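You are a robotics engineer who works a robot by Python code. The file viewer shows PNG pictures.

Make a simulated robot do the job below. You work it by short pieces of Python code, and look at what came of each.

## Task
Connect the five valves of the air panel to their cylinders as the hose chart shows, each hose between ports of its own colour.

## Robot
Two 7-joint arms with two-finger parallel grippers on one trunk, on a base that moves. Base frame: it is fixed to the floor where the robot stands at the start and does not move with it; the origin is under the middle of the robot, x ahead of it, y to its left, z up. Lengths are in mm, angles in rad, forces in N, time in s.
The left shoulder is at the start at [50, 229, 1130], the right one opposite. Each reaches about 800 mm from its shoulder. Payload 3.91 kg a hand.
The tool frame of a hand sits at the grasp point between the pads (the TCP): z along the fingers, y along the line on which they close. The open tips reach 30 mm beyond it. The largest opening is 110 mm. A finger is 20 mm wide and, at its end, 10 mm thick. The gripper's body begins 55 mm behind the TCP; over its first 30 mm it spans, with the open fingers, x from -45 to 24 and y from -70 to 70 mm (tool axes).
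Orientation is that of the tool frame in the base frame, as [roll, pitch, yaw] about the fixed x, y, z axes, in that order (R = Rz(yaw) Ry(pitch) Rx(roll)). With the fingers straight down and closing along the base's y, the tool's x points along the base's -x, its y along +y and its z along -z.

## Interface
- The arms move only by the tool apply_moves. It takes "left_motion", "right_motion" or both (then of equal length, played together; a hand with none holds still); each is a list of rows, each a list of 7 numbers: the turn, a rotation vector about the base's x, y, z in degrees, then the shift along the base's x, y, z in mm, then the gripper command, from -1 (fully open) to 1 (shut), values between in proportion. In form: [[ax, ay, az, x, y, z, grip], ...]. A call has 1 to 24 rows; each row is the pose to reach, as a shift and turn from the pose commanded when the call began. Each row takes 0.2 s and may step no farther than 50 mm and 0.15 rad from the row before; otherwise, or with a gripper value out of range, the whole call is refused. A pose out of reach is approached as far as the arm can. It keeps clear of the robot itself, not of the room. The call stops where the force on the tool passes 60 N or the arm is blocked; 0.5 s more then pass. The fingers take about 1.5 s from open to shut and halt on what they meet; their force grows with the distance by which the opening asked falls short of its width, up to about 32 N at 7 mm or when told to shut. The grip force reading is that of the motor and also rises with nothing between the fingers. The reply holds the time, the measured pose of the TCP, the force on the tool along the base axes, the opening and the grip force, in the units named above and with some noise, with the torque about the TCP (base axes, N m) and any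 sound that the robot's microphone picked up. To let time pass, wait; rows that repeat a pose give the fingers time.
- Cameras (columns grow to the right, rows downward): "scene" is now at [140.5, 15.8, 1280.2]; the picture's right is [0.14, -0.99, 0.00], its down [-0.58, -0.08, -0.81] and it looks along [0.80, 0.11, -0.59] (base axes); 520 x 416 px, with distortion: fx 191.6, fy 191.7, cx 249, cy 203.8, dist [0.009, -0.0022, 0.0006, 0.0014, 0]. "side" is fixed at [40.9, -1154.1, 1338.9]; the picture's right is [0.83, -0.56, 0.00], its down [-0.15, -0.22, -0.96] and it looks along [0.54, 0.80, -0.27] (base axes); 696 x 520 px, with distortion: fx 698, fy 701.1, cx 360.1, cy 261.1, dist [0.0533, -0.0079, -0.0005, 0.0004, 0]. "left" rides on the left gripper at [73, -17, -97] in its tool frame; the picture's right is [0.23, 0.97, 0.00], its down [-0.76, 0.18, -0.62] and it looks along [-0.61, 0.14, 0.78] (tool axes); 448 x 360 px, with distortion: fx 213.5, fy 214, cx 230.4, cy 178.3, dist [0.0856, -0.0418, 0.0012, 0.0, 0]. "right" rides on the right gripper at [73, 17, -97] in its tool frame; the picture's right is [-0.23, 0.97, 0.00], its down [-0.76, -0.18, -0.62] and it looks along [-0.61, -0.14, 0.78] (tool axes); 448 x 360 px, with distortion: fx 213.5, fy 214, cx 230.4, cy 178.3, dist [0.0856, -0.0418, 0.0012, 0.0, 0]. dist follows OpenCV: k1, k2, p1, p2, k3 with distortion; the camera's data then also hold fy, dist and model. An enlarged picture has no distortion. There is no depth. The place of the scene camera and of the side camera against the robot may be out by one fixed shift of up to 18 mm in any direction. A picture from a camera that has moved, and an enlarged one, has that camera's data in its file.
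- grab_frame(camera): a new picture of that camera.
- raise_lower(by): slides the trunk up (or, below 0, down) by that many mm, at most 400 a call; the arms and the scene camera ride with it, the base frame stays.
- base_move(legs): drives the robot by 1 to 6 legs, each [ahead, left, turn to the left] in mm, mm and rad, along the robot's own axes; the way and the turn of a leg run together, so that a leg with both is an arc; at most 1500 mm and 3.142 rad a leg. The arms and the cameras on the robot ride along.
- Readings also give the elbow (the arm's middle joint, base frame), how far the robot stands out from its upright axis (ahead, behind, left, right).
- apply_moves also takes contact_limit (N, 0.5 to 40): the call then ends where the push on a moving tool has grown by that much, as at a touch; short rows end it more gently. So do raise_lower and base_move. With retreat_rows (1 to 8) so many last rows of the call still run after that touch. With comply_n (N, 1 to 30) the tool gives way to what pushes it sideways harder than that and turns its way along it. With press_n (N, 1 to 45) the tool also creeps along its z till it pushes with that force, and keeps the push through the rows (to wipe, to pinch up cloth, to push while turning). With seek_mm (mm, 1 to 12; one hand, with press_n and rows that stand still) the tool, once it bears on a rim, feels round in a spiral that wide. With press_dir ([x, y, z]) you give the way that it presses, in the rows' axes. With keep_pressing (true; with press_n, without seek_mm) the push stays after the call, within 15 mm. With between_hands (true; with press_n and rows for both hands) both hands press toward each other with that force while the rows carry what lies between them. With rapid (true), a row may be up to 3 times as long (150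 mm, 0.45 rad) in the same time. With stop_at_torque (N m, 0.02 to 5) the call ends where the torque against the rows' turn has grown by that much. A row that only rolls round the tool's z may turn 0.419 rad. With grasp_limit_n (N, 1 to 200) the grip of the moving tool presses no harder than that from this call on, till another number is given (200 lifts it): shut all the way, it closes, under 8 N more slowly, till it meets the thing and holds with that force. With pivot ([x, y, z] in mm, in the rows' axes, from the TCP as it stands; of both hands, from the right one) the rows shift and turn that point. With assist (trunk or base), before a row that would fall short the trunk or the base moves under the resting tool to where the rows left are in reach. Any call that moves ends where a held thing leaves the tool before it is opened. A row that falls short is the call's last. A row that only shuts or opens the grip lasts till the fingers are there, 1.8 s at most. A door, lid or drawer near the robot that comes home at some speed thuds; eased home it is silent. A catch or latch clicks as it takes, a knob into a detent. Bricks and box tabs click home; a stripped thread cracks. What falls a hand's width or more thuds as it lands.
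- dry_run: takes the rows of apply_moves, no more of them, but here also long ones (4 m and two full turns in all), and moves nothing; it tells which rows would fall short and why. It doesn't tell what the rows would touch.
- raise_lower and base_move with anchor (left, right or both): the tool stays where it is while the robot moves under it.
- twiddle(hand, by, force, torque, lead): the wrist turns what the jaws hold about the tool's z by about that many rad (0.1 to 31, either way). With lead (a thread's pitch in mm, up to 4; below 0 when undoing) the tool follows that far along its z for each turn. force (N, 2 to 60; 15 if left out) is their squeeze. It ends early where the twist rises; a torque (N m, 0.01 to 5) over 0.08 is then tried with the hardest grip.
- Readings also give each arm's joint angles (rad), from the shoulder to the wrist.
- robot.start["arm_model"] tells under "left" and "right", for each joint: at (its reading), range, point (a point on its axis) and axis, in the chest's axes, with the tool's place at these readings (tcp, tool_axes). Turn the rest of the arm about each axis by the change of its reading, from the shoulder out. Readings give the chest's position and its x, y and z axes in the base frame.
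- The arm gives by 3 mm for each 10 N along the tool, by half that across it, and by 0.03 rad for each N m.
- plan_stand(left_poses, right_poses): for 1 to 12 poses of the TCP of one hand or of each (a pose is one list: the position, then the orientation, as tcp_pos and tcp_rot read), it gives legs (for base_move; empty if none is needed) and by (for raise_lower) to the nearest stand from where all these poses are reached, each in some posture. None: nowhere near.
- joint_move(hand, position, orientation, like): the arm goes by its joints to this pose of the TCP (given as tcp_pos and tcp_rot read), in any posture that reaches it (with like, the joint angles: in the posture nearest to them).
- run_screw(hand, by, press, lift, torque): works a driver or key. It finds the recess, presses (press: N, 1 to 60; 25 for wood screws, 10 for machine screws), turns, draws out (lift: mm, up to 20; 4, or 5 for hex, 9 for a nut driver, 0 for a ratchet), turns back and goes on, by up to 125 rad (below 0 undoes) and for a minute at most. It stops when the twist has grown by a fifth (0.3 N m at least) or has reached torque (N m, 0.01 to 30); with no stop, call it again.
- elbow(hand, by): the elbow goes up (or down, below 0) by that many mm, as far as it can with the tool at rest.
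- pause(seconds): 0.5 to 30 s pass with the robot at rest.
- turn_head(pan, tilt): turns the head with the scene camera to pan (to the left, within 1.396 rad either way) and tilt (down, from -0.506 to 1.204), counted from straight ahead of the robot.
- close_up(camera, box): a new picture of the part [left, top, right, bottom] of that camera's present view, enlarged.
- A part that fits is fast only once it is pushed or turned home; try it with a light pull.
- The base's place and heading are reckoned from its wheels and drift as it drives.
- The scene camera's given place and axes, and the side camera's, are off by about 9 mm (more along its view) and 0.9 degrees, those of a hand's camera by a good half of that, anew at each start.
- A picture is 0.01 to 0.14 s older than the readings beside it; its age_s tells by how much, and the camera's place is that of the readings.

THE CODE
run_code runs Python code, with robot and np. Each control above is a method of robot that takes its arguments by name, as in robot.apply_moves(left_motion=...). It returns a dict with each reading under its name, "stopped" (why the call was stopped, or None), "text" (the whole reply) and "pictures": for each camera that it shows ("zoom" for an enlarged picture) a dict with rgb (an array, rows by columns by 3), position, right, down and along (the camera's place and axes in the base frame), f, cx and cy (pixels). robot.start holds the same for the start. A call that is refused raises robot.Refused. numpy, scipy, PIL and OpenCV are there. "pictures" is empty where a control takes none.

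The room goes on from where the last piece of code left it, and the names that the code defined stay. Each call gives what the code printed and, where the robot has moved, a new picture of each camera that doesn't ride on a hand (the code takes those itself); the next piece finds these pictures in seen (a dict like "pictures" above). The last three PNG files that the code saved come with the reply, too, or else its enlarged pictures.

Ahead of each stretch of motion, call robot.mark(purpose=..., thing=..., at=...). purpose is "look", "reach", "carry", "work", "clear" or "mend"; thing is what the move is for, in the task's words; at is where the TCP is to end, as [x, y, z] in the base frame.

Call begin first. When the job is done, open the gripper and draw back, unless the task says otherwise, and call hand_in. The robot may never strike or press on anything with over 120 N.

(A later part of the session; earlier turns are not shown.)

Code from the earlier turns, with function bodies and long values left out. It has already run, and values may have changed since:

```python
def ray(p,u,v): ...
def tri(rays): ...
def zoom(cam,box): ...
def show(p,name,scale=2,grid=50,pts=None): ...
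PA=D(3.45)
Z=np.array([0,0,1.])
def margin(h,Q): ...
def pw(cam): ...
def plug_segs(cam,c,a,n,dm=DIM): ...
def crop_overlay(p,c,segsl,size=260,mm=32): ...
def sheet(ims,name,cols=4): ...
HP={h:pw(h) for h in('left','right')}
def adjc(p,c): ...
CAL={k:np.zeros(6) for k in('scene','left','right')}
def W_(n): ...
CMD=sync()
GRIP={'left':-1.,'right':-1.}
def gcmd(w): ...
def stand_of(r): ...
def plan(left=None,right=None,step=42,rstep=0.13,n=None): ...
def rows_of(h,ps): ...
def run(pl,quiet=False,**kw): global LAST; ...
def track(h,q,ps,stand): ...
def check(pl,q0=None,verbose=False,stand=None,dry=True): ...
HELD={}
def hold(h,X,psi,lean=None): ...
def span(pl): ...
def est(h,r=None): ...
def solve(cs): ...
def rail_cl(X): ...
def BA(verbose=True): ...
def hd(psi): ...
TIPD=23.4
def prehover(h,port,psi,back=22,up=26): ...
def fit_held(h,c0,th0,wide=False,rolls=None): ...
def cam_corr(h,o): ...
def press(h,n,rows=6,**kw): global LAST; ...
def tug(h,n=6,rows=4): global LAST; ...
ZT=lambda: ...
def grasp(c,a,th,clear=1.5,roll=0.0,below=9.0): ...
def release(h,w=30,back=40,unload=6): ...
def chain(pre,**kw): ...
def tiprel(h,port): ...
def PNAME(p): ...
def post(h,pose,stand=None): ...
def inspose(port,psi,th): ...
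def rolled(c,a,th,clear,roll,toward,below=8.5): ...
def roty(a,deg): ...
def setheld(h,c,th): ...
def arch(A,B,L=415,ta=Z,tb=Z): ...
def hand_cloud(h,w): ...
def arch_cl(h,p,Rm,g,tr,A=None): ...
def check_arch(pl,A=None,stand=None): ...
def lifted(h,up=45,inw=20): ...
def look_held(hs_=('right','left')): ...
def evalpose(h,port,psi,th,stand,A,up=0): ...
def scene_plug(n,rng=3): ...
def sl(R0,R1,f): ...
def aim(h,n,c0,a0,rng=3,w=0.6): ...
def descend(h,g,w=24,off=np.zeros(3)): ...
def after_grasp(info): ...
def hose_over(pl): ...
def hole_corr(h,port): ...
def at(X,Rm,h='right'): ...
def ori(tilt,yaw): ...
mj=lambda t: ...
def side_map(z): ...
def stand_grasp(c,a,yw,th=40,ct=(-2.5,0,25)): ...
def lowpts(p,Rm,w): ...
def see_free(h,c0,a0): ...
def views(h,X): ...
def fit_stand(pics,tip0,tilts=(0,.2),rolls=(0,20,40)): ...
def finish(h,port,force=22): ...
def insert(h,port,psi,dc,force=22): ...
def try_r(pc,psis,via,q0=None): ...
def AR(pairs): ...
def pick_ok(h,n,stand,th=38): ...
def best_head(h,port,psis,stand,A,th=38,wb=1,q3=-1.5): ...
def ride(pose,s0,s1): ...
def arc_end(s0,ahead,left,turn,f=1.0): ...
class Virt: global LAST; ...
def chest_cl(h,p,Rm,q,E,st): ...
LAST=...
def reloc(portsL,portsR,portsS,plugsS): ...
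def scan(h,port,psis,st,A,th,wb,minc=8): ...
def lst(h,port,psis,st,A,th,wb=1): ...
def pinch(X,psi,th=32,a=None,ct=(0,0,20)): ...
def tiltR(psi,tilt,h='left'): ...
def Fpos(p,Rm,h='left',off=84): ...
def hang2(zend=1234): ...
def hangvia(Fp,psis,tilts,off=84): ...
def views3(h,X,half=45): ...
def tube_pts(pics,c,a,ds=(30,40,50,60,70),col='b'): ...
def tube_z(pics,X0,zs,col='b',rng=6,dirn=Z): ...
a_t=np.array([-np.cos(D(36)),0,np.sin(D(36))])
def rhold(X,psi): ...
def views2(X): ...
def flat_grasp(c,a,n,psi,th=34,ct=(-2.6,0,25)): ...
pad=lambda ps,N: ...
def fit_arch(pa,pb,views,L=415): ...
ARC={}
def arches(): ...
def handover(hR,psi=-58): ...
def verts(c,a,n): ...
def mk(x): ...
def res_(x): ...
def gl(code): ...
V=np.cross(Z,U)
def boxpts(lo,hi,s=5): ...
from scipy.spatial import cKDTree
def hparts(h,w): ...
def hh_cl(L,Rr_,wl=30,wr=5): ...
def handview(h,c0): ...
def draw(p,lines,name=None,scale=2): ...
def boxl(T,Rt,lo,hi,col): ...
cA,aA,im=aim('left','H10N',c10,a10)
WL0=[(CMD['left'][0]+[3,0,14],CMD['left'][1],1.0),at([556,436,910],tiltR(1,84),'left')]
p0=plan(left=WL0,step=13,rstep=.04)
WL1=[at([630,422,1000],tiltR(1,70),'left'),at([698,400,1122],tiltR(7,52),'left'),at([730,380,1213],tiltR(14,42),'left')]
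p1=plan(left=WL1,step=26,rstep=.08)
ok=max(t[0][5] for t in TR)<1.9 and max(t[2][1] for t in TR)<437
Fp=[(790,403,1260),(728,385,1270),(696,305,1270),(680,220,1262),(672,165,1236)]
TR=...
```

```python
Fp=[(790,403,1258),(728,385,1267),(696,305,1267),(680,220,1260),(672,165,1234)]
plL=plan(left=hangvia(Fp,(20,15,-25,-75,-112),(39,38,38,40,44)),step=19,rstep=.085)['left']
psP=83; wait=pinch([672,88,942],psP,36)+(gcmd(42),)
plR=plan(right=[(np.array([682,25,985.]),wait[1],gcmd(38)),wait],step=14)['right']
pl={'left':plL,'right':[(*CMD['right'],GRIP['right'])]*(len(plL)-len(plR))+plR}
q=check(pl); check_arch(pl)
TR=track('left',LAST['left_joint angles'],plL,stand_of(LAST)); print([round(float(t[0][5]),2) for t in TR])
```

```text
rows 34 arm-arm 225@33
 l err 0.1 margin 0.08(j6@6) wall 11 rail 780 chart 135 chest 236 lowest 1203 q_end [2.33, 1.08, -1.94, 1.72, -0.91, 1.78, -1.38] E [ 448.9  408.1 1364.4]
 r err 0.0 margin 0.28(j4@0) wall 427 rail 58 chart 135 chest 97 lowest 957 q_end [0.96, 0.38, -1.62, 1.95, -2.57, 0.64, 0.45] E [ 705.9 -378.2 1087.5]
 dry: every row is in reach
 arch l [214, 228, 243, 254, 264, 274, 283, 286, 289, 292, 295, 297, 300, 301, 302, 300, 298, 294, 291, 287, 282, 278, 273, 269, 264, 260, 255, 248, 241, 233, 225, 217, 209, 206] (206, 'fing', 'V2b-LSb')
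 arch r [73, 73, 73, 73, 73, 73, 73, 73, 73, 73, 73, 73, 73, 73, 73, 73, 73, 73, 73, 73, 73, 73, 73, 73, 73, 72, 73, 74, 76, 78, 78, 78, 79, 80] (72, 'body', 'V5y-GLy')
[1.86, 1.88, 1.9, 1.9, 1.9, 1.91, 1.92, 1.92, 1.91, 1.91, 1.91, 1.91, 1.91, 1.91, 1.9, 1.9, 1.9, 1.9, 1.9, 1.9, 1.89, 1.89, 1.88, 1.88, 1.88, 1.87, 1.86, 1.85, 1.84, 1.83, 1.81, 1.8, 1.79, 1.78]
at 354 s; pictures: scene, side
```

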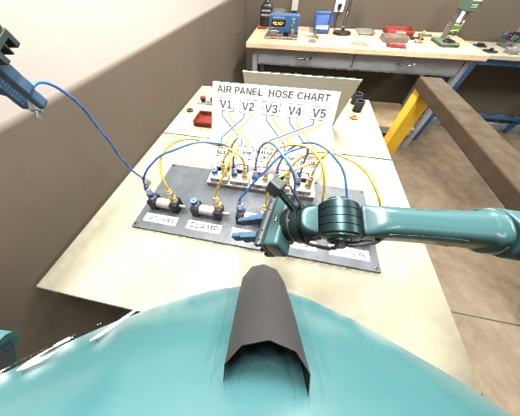

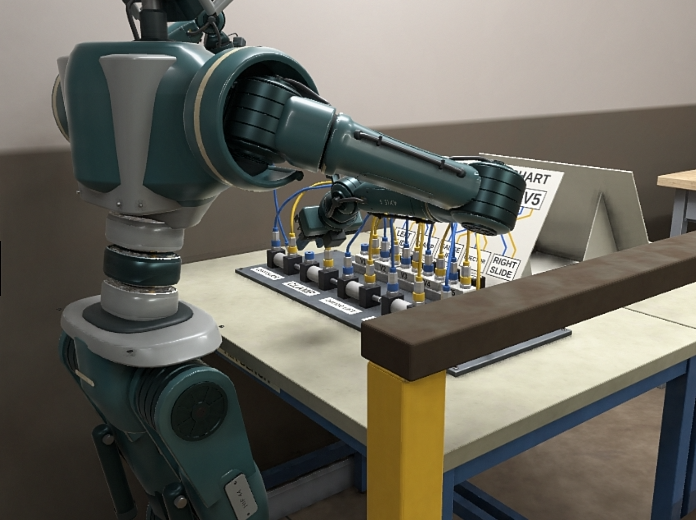

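```python
for st_,rs_ in((25,.115),(27,.122),(28,.127),(30,.133)):
    plL=plan(left=hangvia(Fp,(20,15,-25,-75,-112),(39,38,38,40,44)),step=st_,rstep=rs_)['left']
    if len(plL)<=24: break
pl={'left':plL,'right':[(*CMD['right'],GRIP['right'])]*(len(plL)-len(plR))+plR}; print(len(plL),st_)
d=robot.dry_run(**{h+'_motion':rows_of(h,ps) for h,ps in pl.items()})['text']; print(d)
if 'every row' in d:
    r=run(pl); o=look_held(('left',))
    sheet([HP['left']['rgb'],HP['right']['rgb']],'b.png',2)
    Vw=views3('right',np.array([674,168,895.]),75)
    sheet([crop_overlay(p_,np.array([674,168,895.]),[],450,70) for p_ in Vw],'c.png',3)
```

```text
24 27
every row is in reach
t 359.0 stopped: None | base [364.8, -108.5, 0.171] chest [364.0, -108.4, 1258.8]
  l [700.8, 252.1, 1261.3] F [-0.4, 0.0, -0.9] w 17.0 g 32.6 q [1.72, 1.08, -1.16, 1.72, -1.1, 2.02, -1.22] E [487.4, 416.4, 1290.7]
  r [669.9, 71.0, 952.7] F [-0.3, 0.7, 0.3] w 41.5 g 0.0 q [0.96, 0.38, -1.62, 1.95, -2.54, 0.63, 0.43] E [707.5, -378.6, 1084.0]
   ["left joints allow a turn about the tool's z of: [1.745, -4.363]", "right joints allow a turn about the tool's z of: [2.967, -4.014]"]
   err l [ 0.2 -0.2 -0.2] [-0.09, -0.2, 0.34]
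   err r [ 0.9 -1.4 -0. ] [0.21, 0.39, 0.79]
 held l c [-1.5  0.3 30.9] tilt 29.7 yaw 0.3 roll -0.0 score 3.57 tip [-21.8   0.5  42.5]
at 359 s; pictures: scene, side, a.png, b.png, c.png
```

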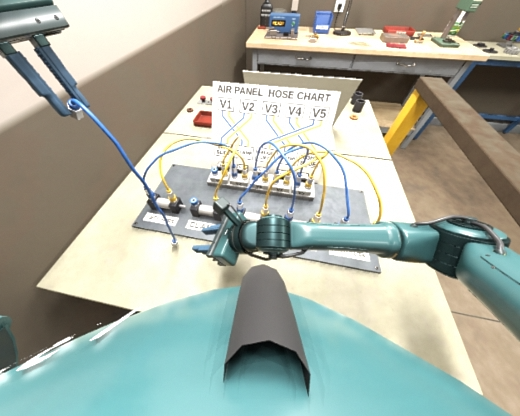

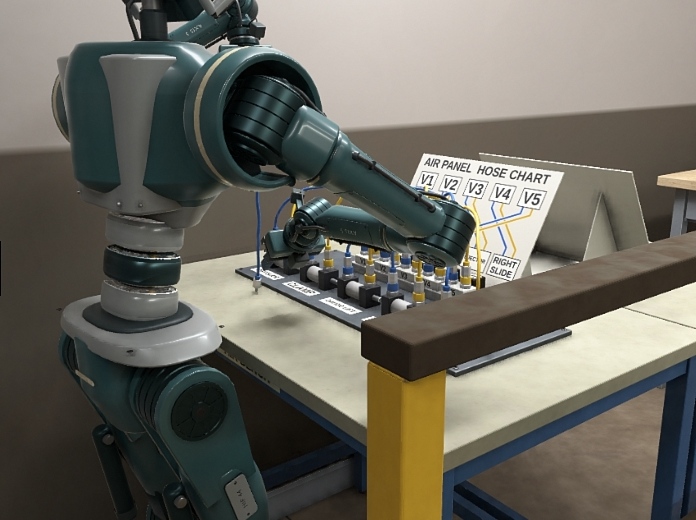

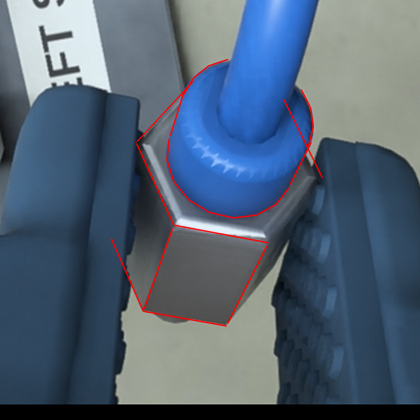

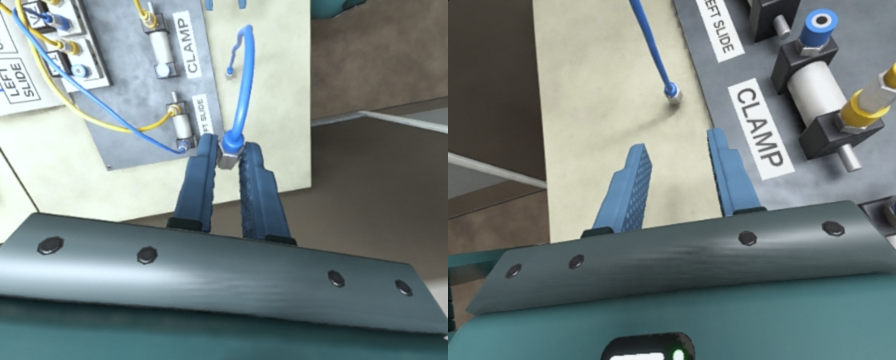

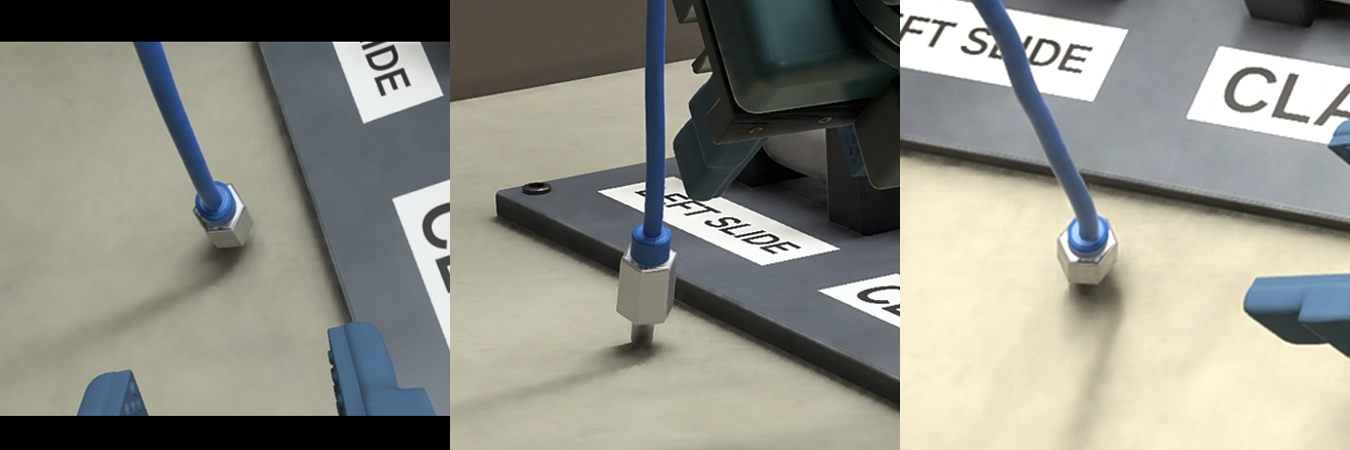

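```python
S2=adjc(pw('scene'),CAL['scene']); Sd=side_map(pw('side')); HR=adjc(pw('right'),CAL['right'])
X=tri([ray(S2,175.5,244),ray(Sd,257,286),ray(HR,226,96)]); X=X[0] if isinstance(X,tuple) else X; print(X)
Vw=views3('right',X+[0,0,25],60)
cF,aF,nF,ims=fit_stand(Vw,np.array([X[0],X[1]+2,ZT()+1]))
TP=tube_z(Vw,cF-aF*20,np.arange(905,958,8),col='b',dirn=-aF*.7+Z*.3); print(TP)
sheet([crop_overlay(p_,TP[1],[(TP[i],TP[i+1],1) for i in range(len(TP)-1)]+plug_segs(p_['position'],cF,aF,nF),450,60) for p_ in Vw],'b.png',3); sheet(ims,'a.png',3)
```

```text
[671.9 188.4 863.7]
fit [671.6 188.8 871.7] [-0.0, 0.28, -0.96] [-0.78, 0.61, 0.18] offs [-1.2 -0.1 -1.4  0.4] -11.396019058717927
[[672.1 177.1 905. ]
 [671.5 175.1 913. ]
 [671.  173.6 921. ]
 [670.6 172.6 929. ]
 [670.8 172.  937. ]
 [670.7 171.2 945. ]
 [670.6 170.  953. ]]
at 359 s; pictures: b.png, a.png
```

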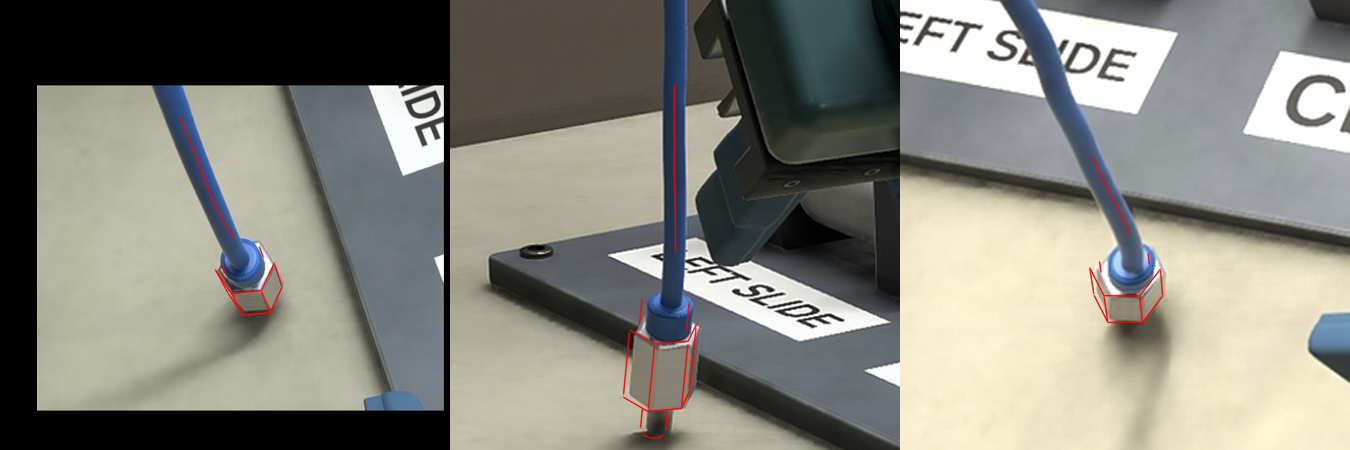

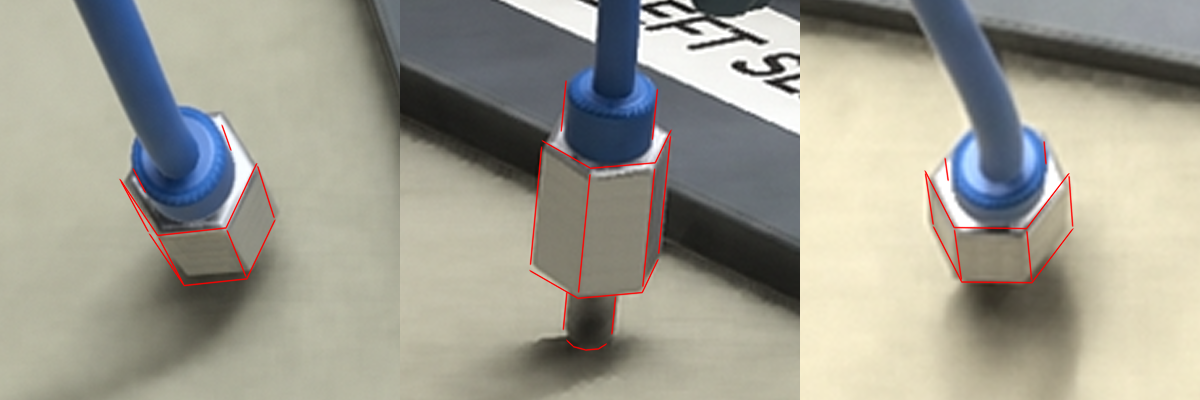

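```python
XP=np.array([670.6,172.8,929.]); gP=pinch(XP,psP,36,a=np.array([0,.10,-1])/np.hypot(.10,1))
plR=plan(right=[(gP[0]-hd(psP)*34+[0,0,2],gP[1],gcmd(32)),(gP[0],gP[1],gcmd(26))],step=20)['right']
pl={'right':plR+[(gP[0],gP[1],1.0)]*2}; check(pl); check_arch(pl)
robot.mark(purpose='reach',thing='blue hose, just above its free plug',at=gP[0].round().tolist())
r=run(pl,grasp_limit_n=16)
Vw=views3('right',XP-[0,0,20],60); sheet([crop_overlay(p_,XP-[0,0,25],[],450,60) for p_ in Vw],'b.png',3)
zS=adjc(zoom('scene',[130,110,260,214]),CAL['scene']); A=arches()
draw(zS,[(A['V1y-CLy'],(255,0,0)),(A['V2b-LSb'],(255,0,0)),(A['V2y-LSy'],(255,0,0))],'a.png',2)
zL=adjc(zoom('left',[0,0,200,160]),CAL['left']); draw(zL,[(A['V1y-CLy'],(255,0,0)),(A['V2b-LSb'],(255,0,0)),(A['V2y-LSy'],(255,0,0))],'c.png',2)
```

```text
rows 8 arm-arm 187@5
 r err 0.0 margin 0.23(j5@3) wall 343 rail 133 chart 135 chest 95 lowest 935 q_end [0.83, 0.14, -1.54, 1.67, -2.61, 0.55, 0.35] E [ 681.4 -307.8 1049.4]
 dry: every row is in reach
 arch r [80, 82, 80, 77, 76, 75, 75, 75] (75, 'body', 'V1y-CLy')
t 362.6 stopped: None | base [364.8, -108.5, 0.171] chest [363.2, -108.8, 1258.7]
  r [670.2, 154.4, 938.6] F [0.3, 0.4, 0.2] w 4.8 g 17.2 q [0.88, 0.14, -1.59, 1.66, -2.61, 0.51, 0.41] E [694.4, -306.5, 1062.1]
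   ["right joints allow a turn about the tool's z of: [2.094, -3.84]"]
   err r [ 1.8 -1.4  0.5] [0.24, 0.34, 0.54]
at 363 s; pictures: scene, side, b.png, a.png, c.png
```

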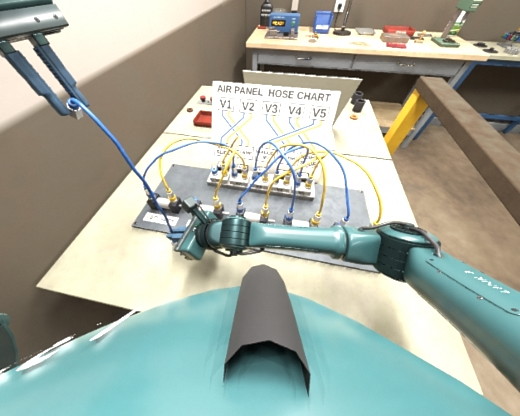

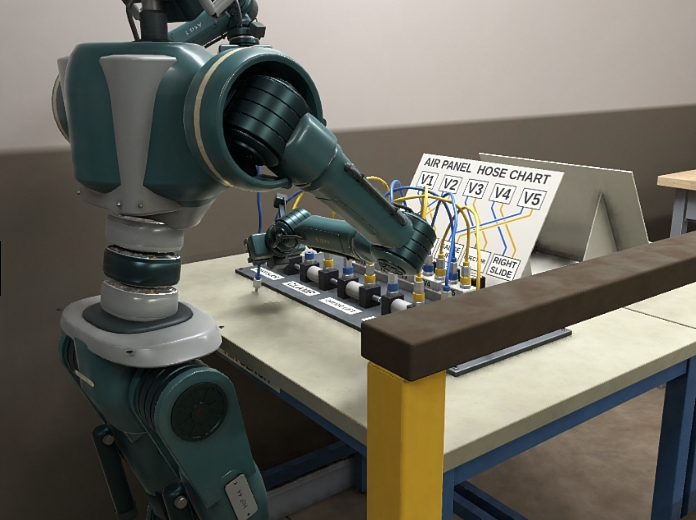

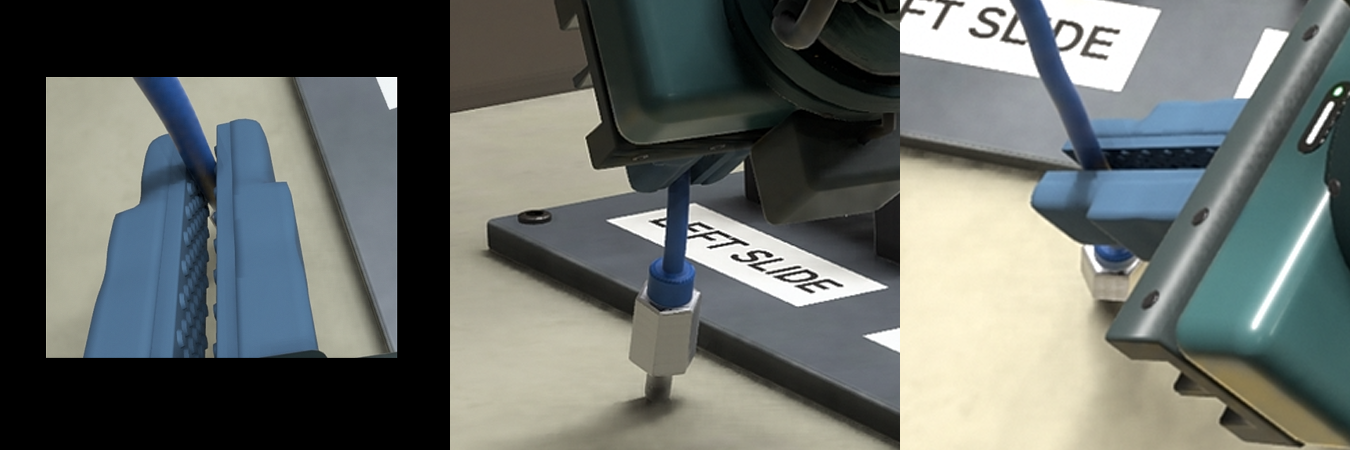

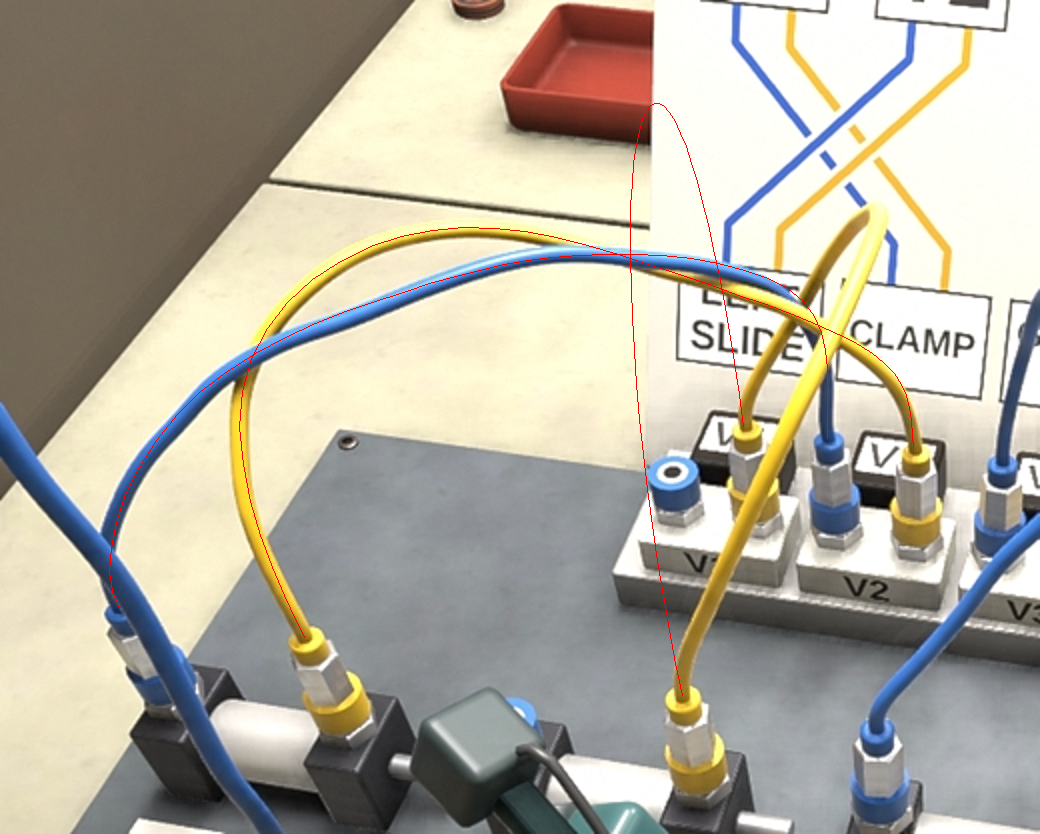

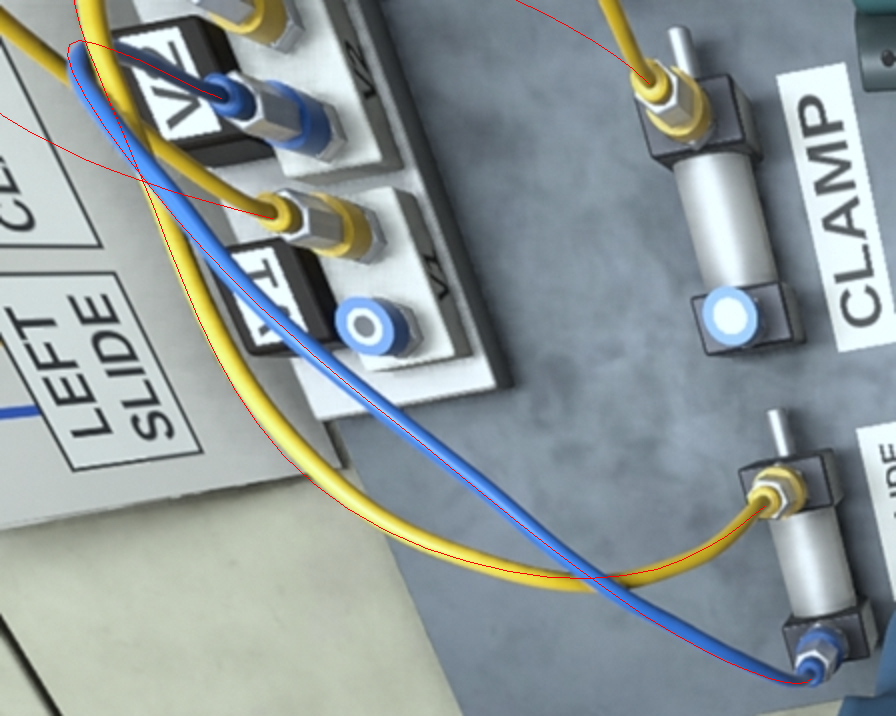

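```python
zD=side_map(zoom('side',[280,160,420,265])); draw(zD,[(A['V1y-CLy'],(255,0,0)),(A['V2b-LSb'],(255,0,255)),(A['V2y-LSy'],(0,255,0))],'a.png',1.5)
show(HP['left'],'b.png',2)
```

```text
at 363 s; pictures: a.png, b.png
```

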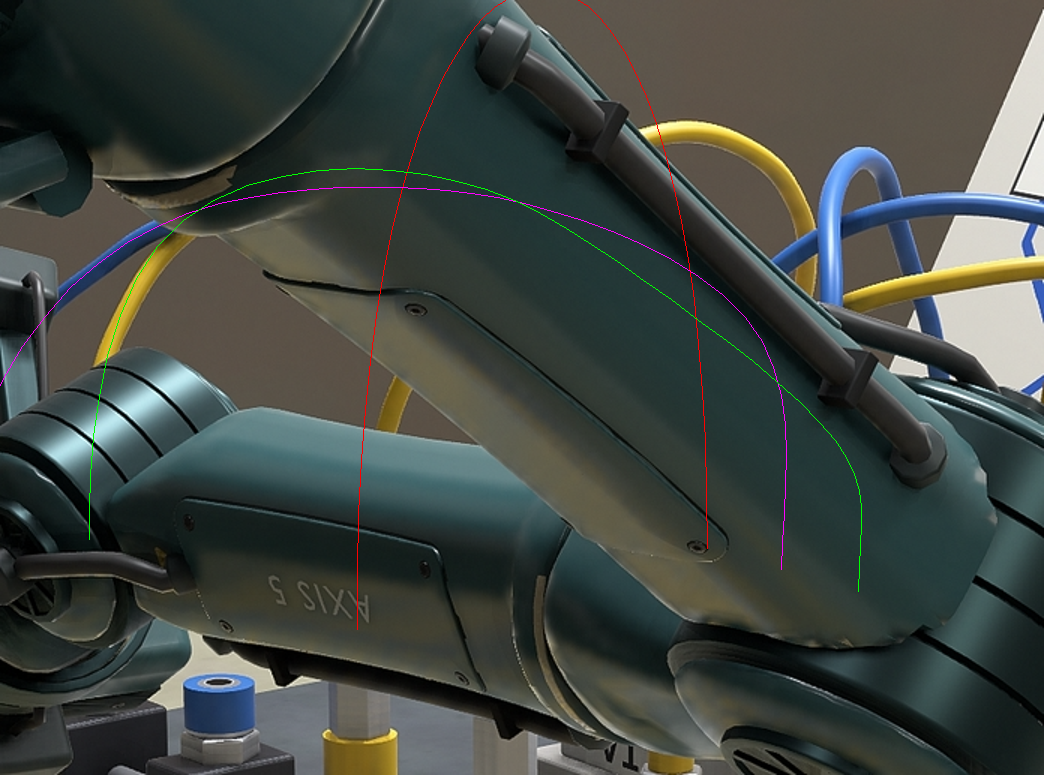

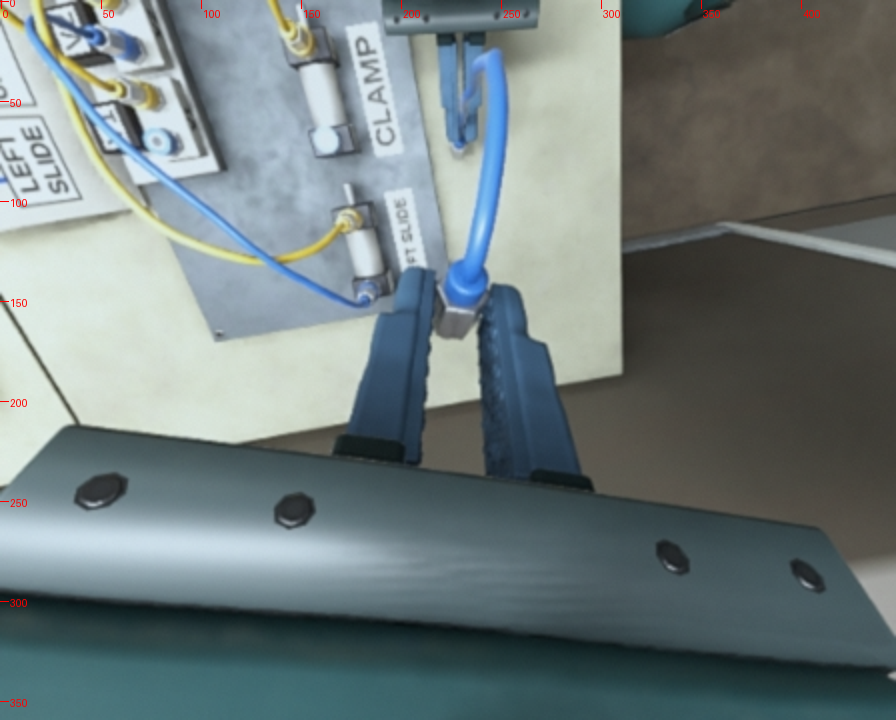

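```python
pS=np.array([(752,385),(785,335),(825,262),(855,220),(877,207),(870,255),(835,335),(795,410),(750,510),(705,600),(685,660)])/2
pD=np.array([(385,420),(402,380),(645,137),(690,131),(750,150),(792,200),(807,280)])/1.5
pLl=np.array([(230,190),(170,150),(80,80),(10,20),(635,55),(612,10)])/2
ARC['V1y-CLy']=fit_arch('V1y','CLy',[(zS,pS),(zD,pD),(zL,pLl)]); print(ARC['V1y-CLy'][::4])
T,Rt=est('right'); PLUG_R=(Rt.T@(cF-T),Rt.T@aF,Rt.T@nF); HELD['right']=(np.array([0,0,20.])+a_t*20,a_t); print(PLUG_R)
pv,pc='V1b','CLb'
print(ARC['V2y-LSy'][::3]); print(ARC['V2b-LSb'][::3])
for psL,dx in((-76,8),(-74,12)):
    eL=hold('left',W_(pv)+[0,0,TIPD+14],psL); eR=rhold([770,145,1135],75)
    WL=[at([790,285,1200],tiltR(-96,26),'left'),at([885,305,1110],tiltR(-80,8),'left'),hold('left',[930+dx*.5,280,1020],psL+8),hold('left',[936+dx,235,972],psL+5),hold('left',[939+dx*.7,192,962],psL+2),eL]
    WR=[rhold([674,168,985],psP),rhold([702,152,1065],81),eR]
    plL=plan(left=WL,step=26,rstep=.1)['left']; plR=plan(right=WR,n=16)['right']; pl={'left':plL,'right':pad(plR,len(plL))}
    qe=check(pl); check_arch(pl); span(pl); hose_over(pl)
    TR=track('left',LAST['left_joint angles'],plL,stand_of(LAST)); print([round(float(t[0][3]),2) for t in TR])
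```

```text
V1y rms px 1.2 len 411.0
[[ 943.2  126.4  955.6]
 [ 946.   107.4 1003.1]
 [ 947.9   78.  1051.2]
 [ 941.5   68.5 1069.3]
 [ 929.4   67.  1074.3]
 [ 913.9   57.  1087.3]
 [ 886.8   45.6 1099.7]
 [ 844.3   44.2 1096. ]
 [ 808.2   57.5 1065.4]
 [ 798.6   83.4 1006.9]
 [ 800.6   98.3  955.6]]
(array([-41.1,  -0.3,  63.7]), array([-0.7, -0. ,  0.7]), array([ 0.4, -0.8,  0.4]))
[[ 948.2   54.5  955.6]
 [ 950.1   56.2  975.6]
 [ 952.3   62.8  989.6]
 [ 949.5   76.8 1003.2]
 [ 940.4   98.8 1018.9]
 [ 929.2  126.1 1034.7]
 [ 920.2  155.9 1048.3]
 [ 911.   185.5 1058.4]
 [ 895.5  212.3 1064.5]
 [ 869.6  233.6 1065.2]
 [ 839.6  247.4 1056.6]
 [ 814.   251.8 1034. ]
 [ 797.9  248.2  999.3]
 [ 790.9  243.6  964.8]]
[[ 945.7   90.4  955.6]
 [ 945.8   88.8  982.5]
 [ 943.9   88.9 1010. ]
 [ 937.    98.2 1032.9]
 [ 924.2  118.6 1048.7]
 [ 908.4  143.4 1058.5]
 [ 892.5  165.7 1063.8]
 [ 877.   185.2 1065.6]
 [ 860.7  205.6 1064.4]
 [ 842.7  230.  1059.8]
 [ 824.4  256.5 1048.7]
 [ 807.2  282.5 1027.1]
 [ 793.3  304.1  996. ]
 [ 785.8  316.1  964.5]]
rows 21 arm-arm 127@20
 l err 0.2 margin 0.12(j6@0) wall 19 rail 708 chart 91 chest 228 lowest 974 q_end [1.23, 0.57, -1.54, 0.72, -0.53, 1.17, -1.71] E [ 599.7  317.9 1168.5]
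 r err 0.0 margin 0.25(j5@0) wall 343 rail 201 chart 135 chest 101 lowest 943 q_end [1.33, 0.19, -1.32, 1.77, -2.1, 0.93, 0.41] E [ 754.5 -313.7 1190. ]
 dry: every row is in reach
 arch l [200, 186, 172, 159, 145, 132, 119, 106, 91, 78, 68, 59, 55, 58, 61, 51, 41, 34, 25, 12, 7] (7, 'body', 'V2y-LSy')
 arch r [74, 73, 72, 71, 70, 68, 65, 63, 62, 61, 62, 62, 64, 67, 69, 71, 71, 71, 71, 71, 71] (61, 'body', 'V1y-CLy')
 hose need [367, 353, 340, 328, 317, 306, 295, 287, 281, 277, 274, 273, 274, 277, 283, 289, 295, 296, 294, 290, 288]
 hose above arches ['-', '-', '-', '-', 272, 170, 184, 199, 193, 189, 176, 166, 158, 147, 135, 115, 94, 68, 57, 30, 21]
[1.67, 1.56, 1.45, 1.34, 1.23, 1.14, 1.04, 0.95, 0.85, 0.76, 0.68, 0.64, 0.62, 0.61, 0.59, 0.52, 0.5, 0.53, 0.59, 0.68, 0.72]
rows 21 arm-arm 130@20
 l err 0.2 margin 0.12(j6@0) wall 19 rail 708 chart 90 chest 232 lowest 974 q_end [1.23, 0.6, -1.54, 0.79, -0.53, 1.11, -1.68] E [ 592.9  325.9 1169.2]
 r err 0.0 margin 0.25(j5@0) wall 343 rail 201 chart 135 chest 101 lowest 943 q_end [1.33, 0.19, -1.32, 1.77, -2.1, 0.93, 0.41] E [ 754.5 -313.7 1190. ]
 dry: every row is in reach
 arch l [200, 186, 172, 159, 145, 131, 118, 106, 91, 78, 67, 59, 55, 58, 59, 49, 40, 33, 24, 10, 4] (4, 'body', 'V2y-LSy')
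 arch r [74, 73, 72, 71, 70, 68, 65, 63, 62, 61, 62, 62, 64, 67, 69, 71, 71, 71, 71, 71, 71] (61, 'body', 'V1y-CLy')
 hose need [367, 353, 340, 328, 317, 306, 295, 287, 281, 277, 275, 274, 275, 279, 284, 291, 298, 298, 296, 290, 288]
 hose above arches ['-', '-', '-', '-', 272, 170, 194, 199, 192, 188, 176, 165, 157, 146, 134, 114, 93, 78, 58, 42, 21]
[1.67, 1.56, 1.45, 1.34, 1.23, 1.13, 1.04, 0.94, 0.85, 0.75, 0.69, 0.66, 0.65, 0.66, 0.65, 0.58, 0.55, 0.59, 0.65, 0.74, 0.79]
at 363 s; pictures: scene, side
```

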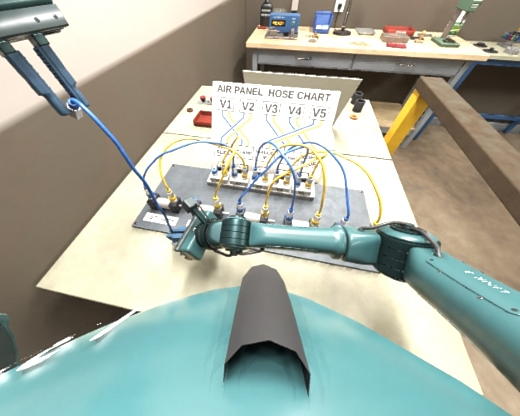

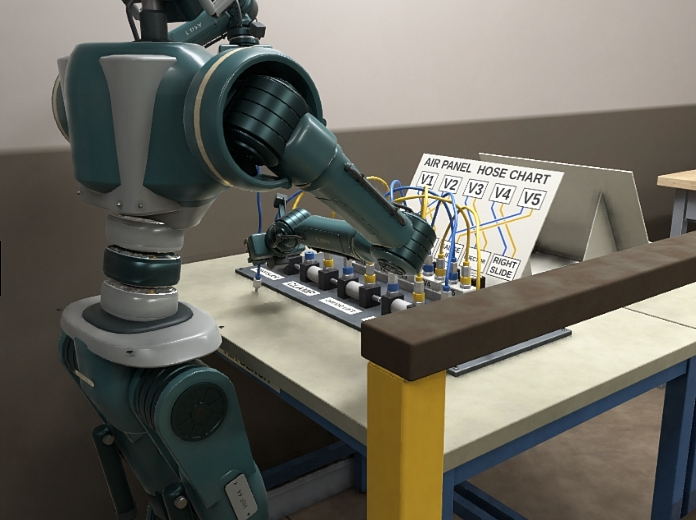

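```python
def realcl(p,Rm,A=None):
    A=A or arches(); P=np.r_[boxpts([-24,-57,-100],[24,57,-55],6),boxpts([-45,-22,-100],[-24,22,-55],6)]@Rm.T+p; t=cKDTree(P)
    dens=lambda C:np.vstack([np.linspace(C[i],C[i+1],4) for i in range(len(C)-1)])
    return int(min(t.query(dens(C))[0].min() for C in A.values())-3)
psL,dx=-77,7
eL=hold('left',W_(pv)+[0,0,TIPD+13],psL); eR=rhold([770,145,1135],72)
WL=[at([790,285,1200],tiltR(-96,26),'left'),at([885,303,1110],tiltR(-80,8),'left'),hold('left',[930+dx*.5,276,1020],psL+9),hold('left',[936+dx,232,972],psL+7),hold('left',[939+dx*.7,190,961],psL+3),eL]
WR=[rhold([674,168,985],psP),rhold([702,152,1065],80),eR]
plL=plan(left=WL,step=23,rstep=.09)['left']; plR=plan(right=WR,n=18)['right']; pl={'left':plL,'right':pad(plR,len(plL))}
qe=check(pl); check_arch(pl); span(pl); print([realcl(*p[:2]) for p in plL[-8:]], realcl(*hold('left',W_(pv)+[0,0,11],psL)[:2]))
TR=track('left',LAST['left_joint angles'],plL,stand_of(LAST)); print([round(float(t[0][3]),2) for t in TR])
```

```text
rows 23 arm-arm 124@22
 l err 0.2 margin 0.12(j6@0) wall 21 rail 708 chart 90 chest 227 lowest 973 q_end [1.24, 0.55, -1.55, 0.68, -0.52, 1.2, -1.74] E [ 603.8  313.  1168.7]
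 r err 0.0 margin 0.25(j5@0) wall 343 rail 201 chart 135 chest 101 lowest 942 q_end [1.31, 0.18, -1.31, 1.79, -2.18, 0.97, 0.49] E [ 753.1 -309.9 1184.9]
 dry: every row is in reach
 arch l [201, 188, 176, 164, 151, 139, 126, 115, 102, 89, 77, 67, 58, 53, 53, 58, 55, 43, 35, 31, 24, 13, 9] (9, 'body', 'V2y-LSy')
 arch r [74, 73, 73, 71, 71, 69, 68, 65, 64, 63, 62, 63, 63, 65, 66, 69, 71, 72, 72, 72, 72, 72, 72] (62, 'body', 'V1y-CLy')
 hose need [368, 356, 344, 333, 323, 313, 303, 294, 287, 282, 278, 276, 274, 273, 275, 279, 283, 289, 294, 295, 294, 290, 288]
[62, 53, 41, 34, 30, 23, 13, 11] 35
[1.68, 1.58, 1.48, 1.38, 1.28, 1.19, 1.1, 1.02, 0.93, 0.85, 0.77, 0.7, 0.67, 0.64, 0.64, 0.64, 0.61, 0.58, 0.59, 0.59, 0.62, 0.66, 0.68]
at 363 s; pictures: scene, side
```

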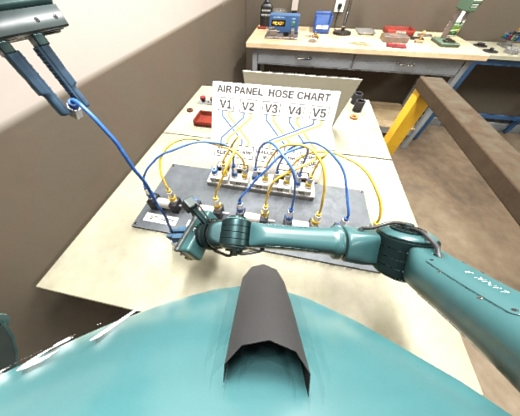

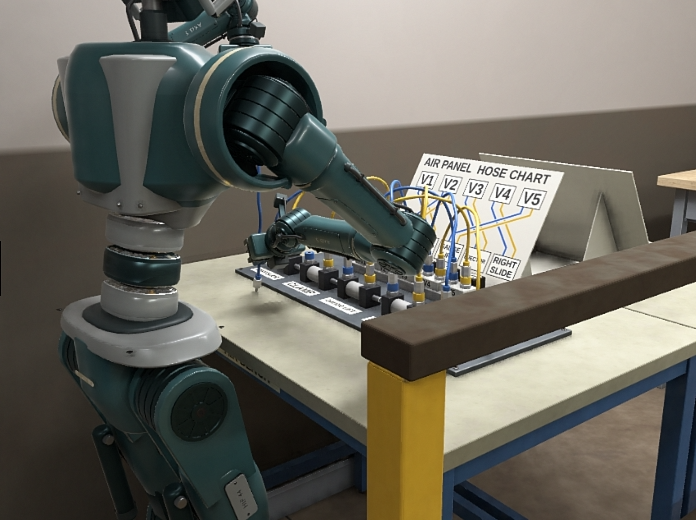

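```python
robot.mark(purpose='carry',thing='blue hose to V1 and CLAMP',at=eL[0].round().tolist())
r=run(pl)
o=look_held(('left',))
if not r['stopped']: dc,im=hole_corr('left',pv); sheet([im],'b.png',1); print(tiprel('left',pv))
show(HP['left'],'c.png',2)
```

```text
t 367.7 stopped: None | base [364.8, -108.4, 0.171] chest [365.5, -107.9, 1260.1]
  l [933.5, 185.7, 976.7] F [-0.5, 0.6, 0.0] w 17.0 g 31.7 q [1.1, 0.54, -1.17, 0.7, -0.87, 1.26, -1.64] E [595.7, 305.0, 1141.4]
  r [766.4, 126.4, 1146.1] F [0.6, -0.3, -0.7] w 4.8 g 16.5 q [1.33, 0.19, -1.33, 1.79, -2.16, 0.93, 0.48] E [754.2, -314.0, 1189.5]
   ["left joints allow a turn about the tool's z of: [1.396, -4.887]", "right joints allow a turn about the tool's z of: [3.142, -5.061]"]
   err l [-0.4 -1.4  1.3] [-0.03, 0.04, 0.36]
   err r [ 0.2 -0.9  1.9] [0.6, 0.39, 0.83]
 held l c [-1.1  0.3 30.1] tilt 29.3 yaw 0.3 roll -0.0 score 3.9 tip [-21.5   0.4  41.6]
 hole corr [-0.2 -0.8  0. ] score 5.67 reading corr [0.2 1.1]
[-0.1 -1.1 13.7]
at 368 s; pictures: scene, side, a.png, b.png, c.png
```

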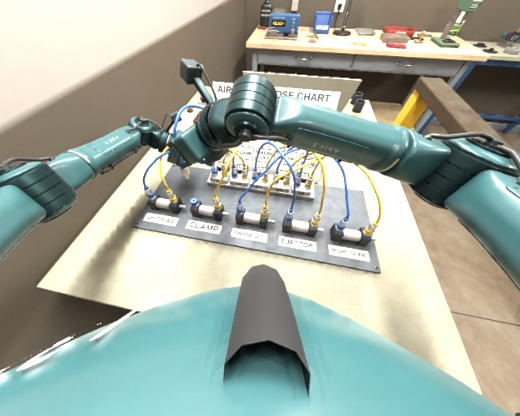

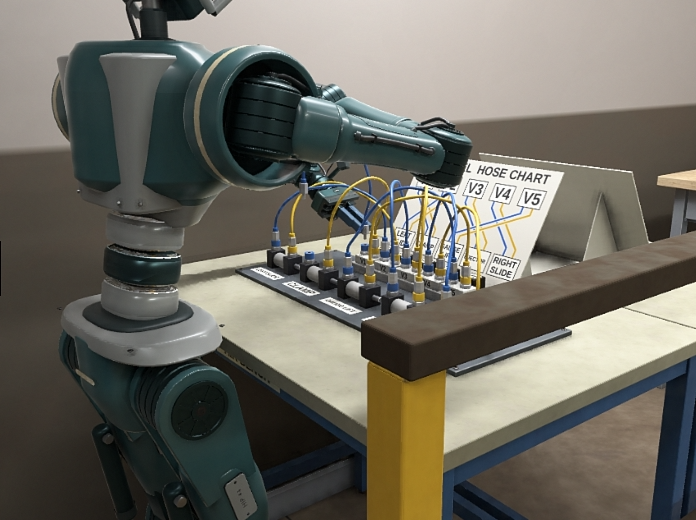

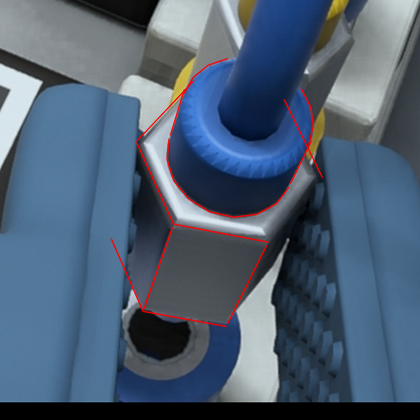

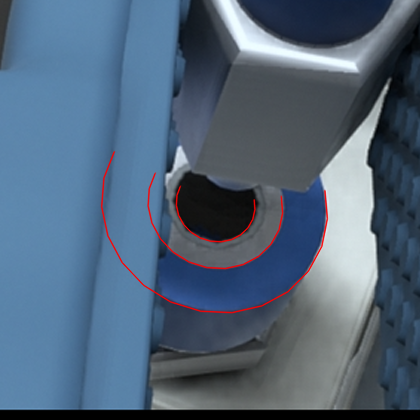

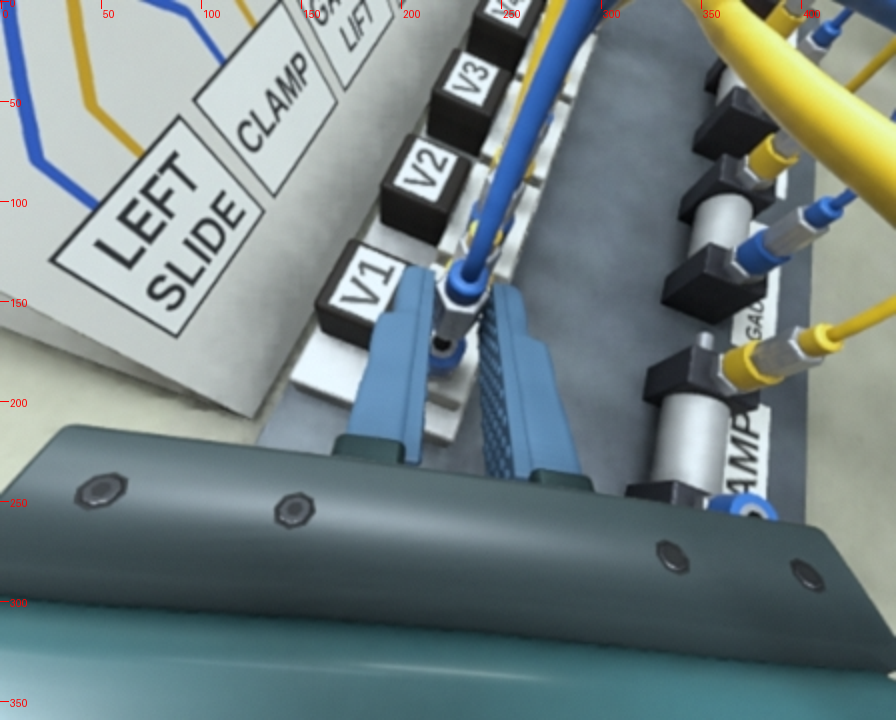

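```python
setheld('left',(-0.6,29.5),29.7)
ok=insert('left',pv,psL,dc); print(ok)
T,Rt=est('right'); c0=T+Rt@PLUG_R[0]; Vw=views2(c0)
sheet([crop_overlay(p_,c0,[],450,45) for p_ in Vw],'a.png',2); print(c0)
```

```text
t 369.7 stopped: stopped in row 5 (left hand): the force on the tool changed by as much as was asked; the commanded pose now lies on the row's line, as far along as the tool got | base [364.9, -108.5, 0.171] chest [365.9, -107.8, 1260.0]
  l [933.3, 185.4, 957.5] F [0.4, -0.5, -3.4] w 17.0 g 32.5 q [1.08, 0.5, -1.16, 0.62, -0.86, 1.27, -1.7] E [596.6, 298.3, 1133.9]
   ["left joints allow a turn about the tool's z of: [1.222, -4.887]", "stopped in row 5 (left hand): the force on the tool changed by as much as was asked; the commanded pose now lies on the row's line, as far along as the tool got"]
   err l [-0.2 -0.2  4.7] [0.18, -0.03, 0.4]
 tip rel [-0.1 -1.  -5. ]
t 371.2 stopped: None | base [364.8, -108.5, 0.171] chest [361.4, -109.4, 1261.0]
  l [932.7, 185.6, 951.3] F [-5.1, 1.9, 19.6] w 17.0 g 31.9 q [1.08, 0.45, -1.14, 0.51, -0.84, 1.32, -1.77] E [607.9, 286.9, 1135.7]
   ["left joints allow a turn about the tool's z of: [1.222, -4.887]", 'heard: snap']
 tip rel [ -0.3  -1.8 -11.5]
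t 372.1 stopped: None | base [364.9, -108.5, 0.171] chest [364.7, -109.3, 1259.9]
  l [932.2, 184.3, 950.8] F [0.4, -0.4, -7.8] w 17.0 g 31.8 q [1.08, 0.48, -1.16, 0.6, -0.87, 1.28, -1.7] E [600.4, 296.6, 1132.4]
   ["left joints allow a turn about the tool's z of: [1.222, -4.887]"]
   rose 0.1
 tip rel [ -0.9  -1.9 -12.2]
True
[ 773.5  155.1 1075.6]
at 372 s; pictures: scene, side, a.png
```

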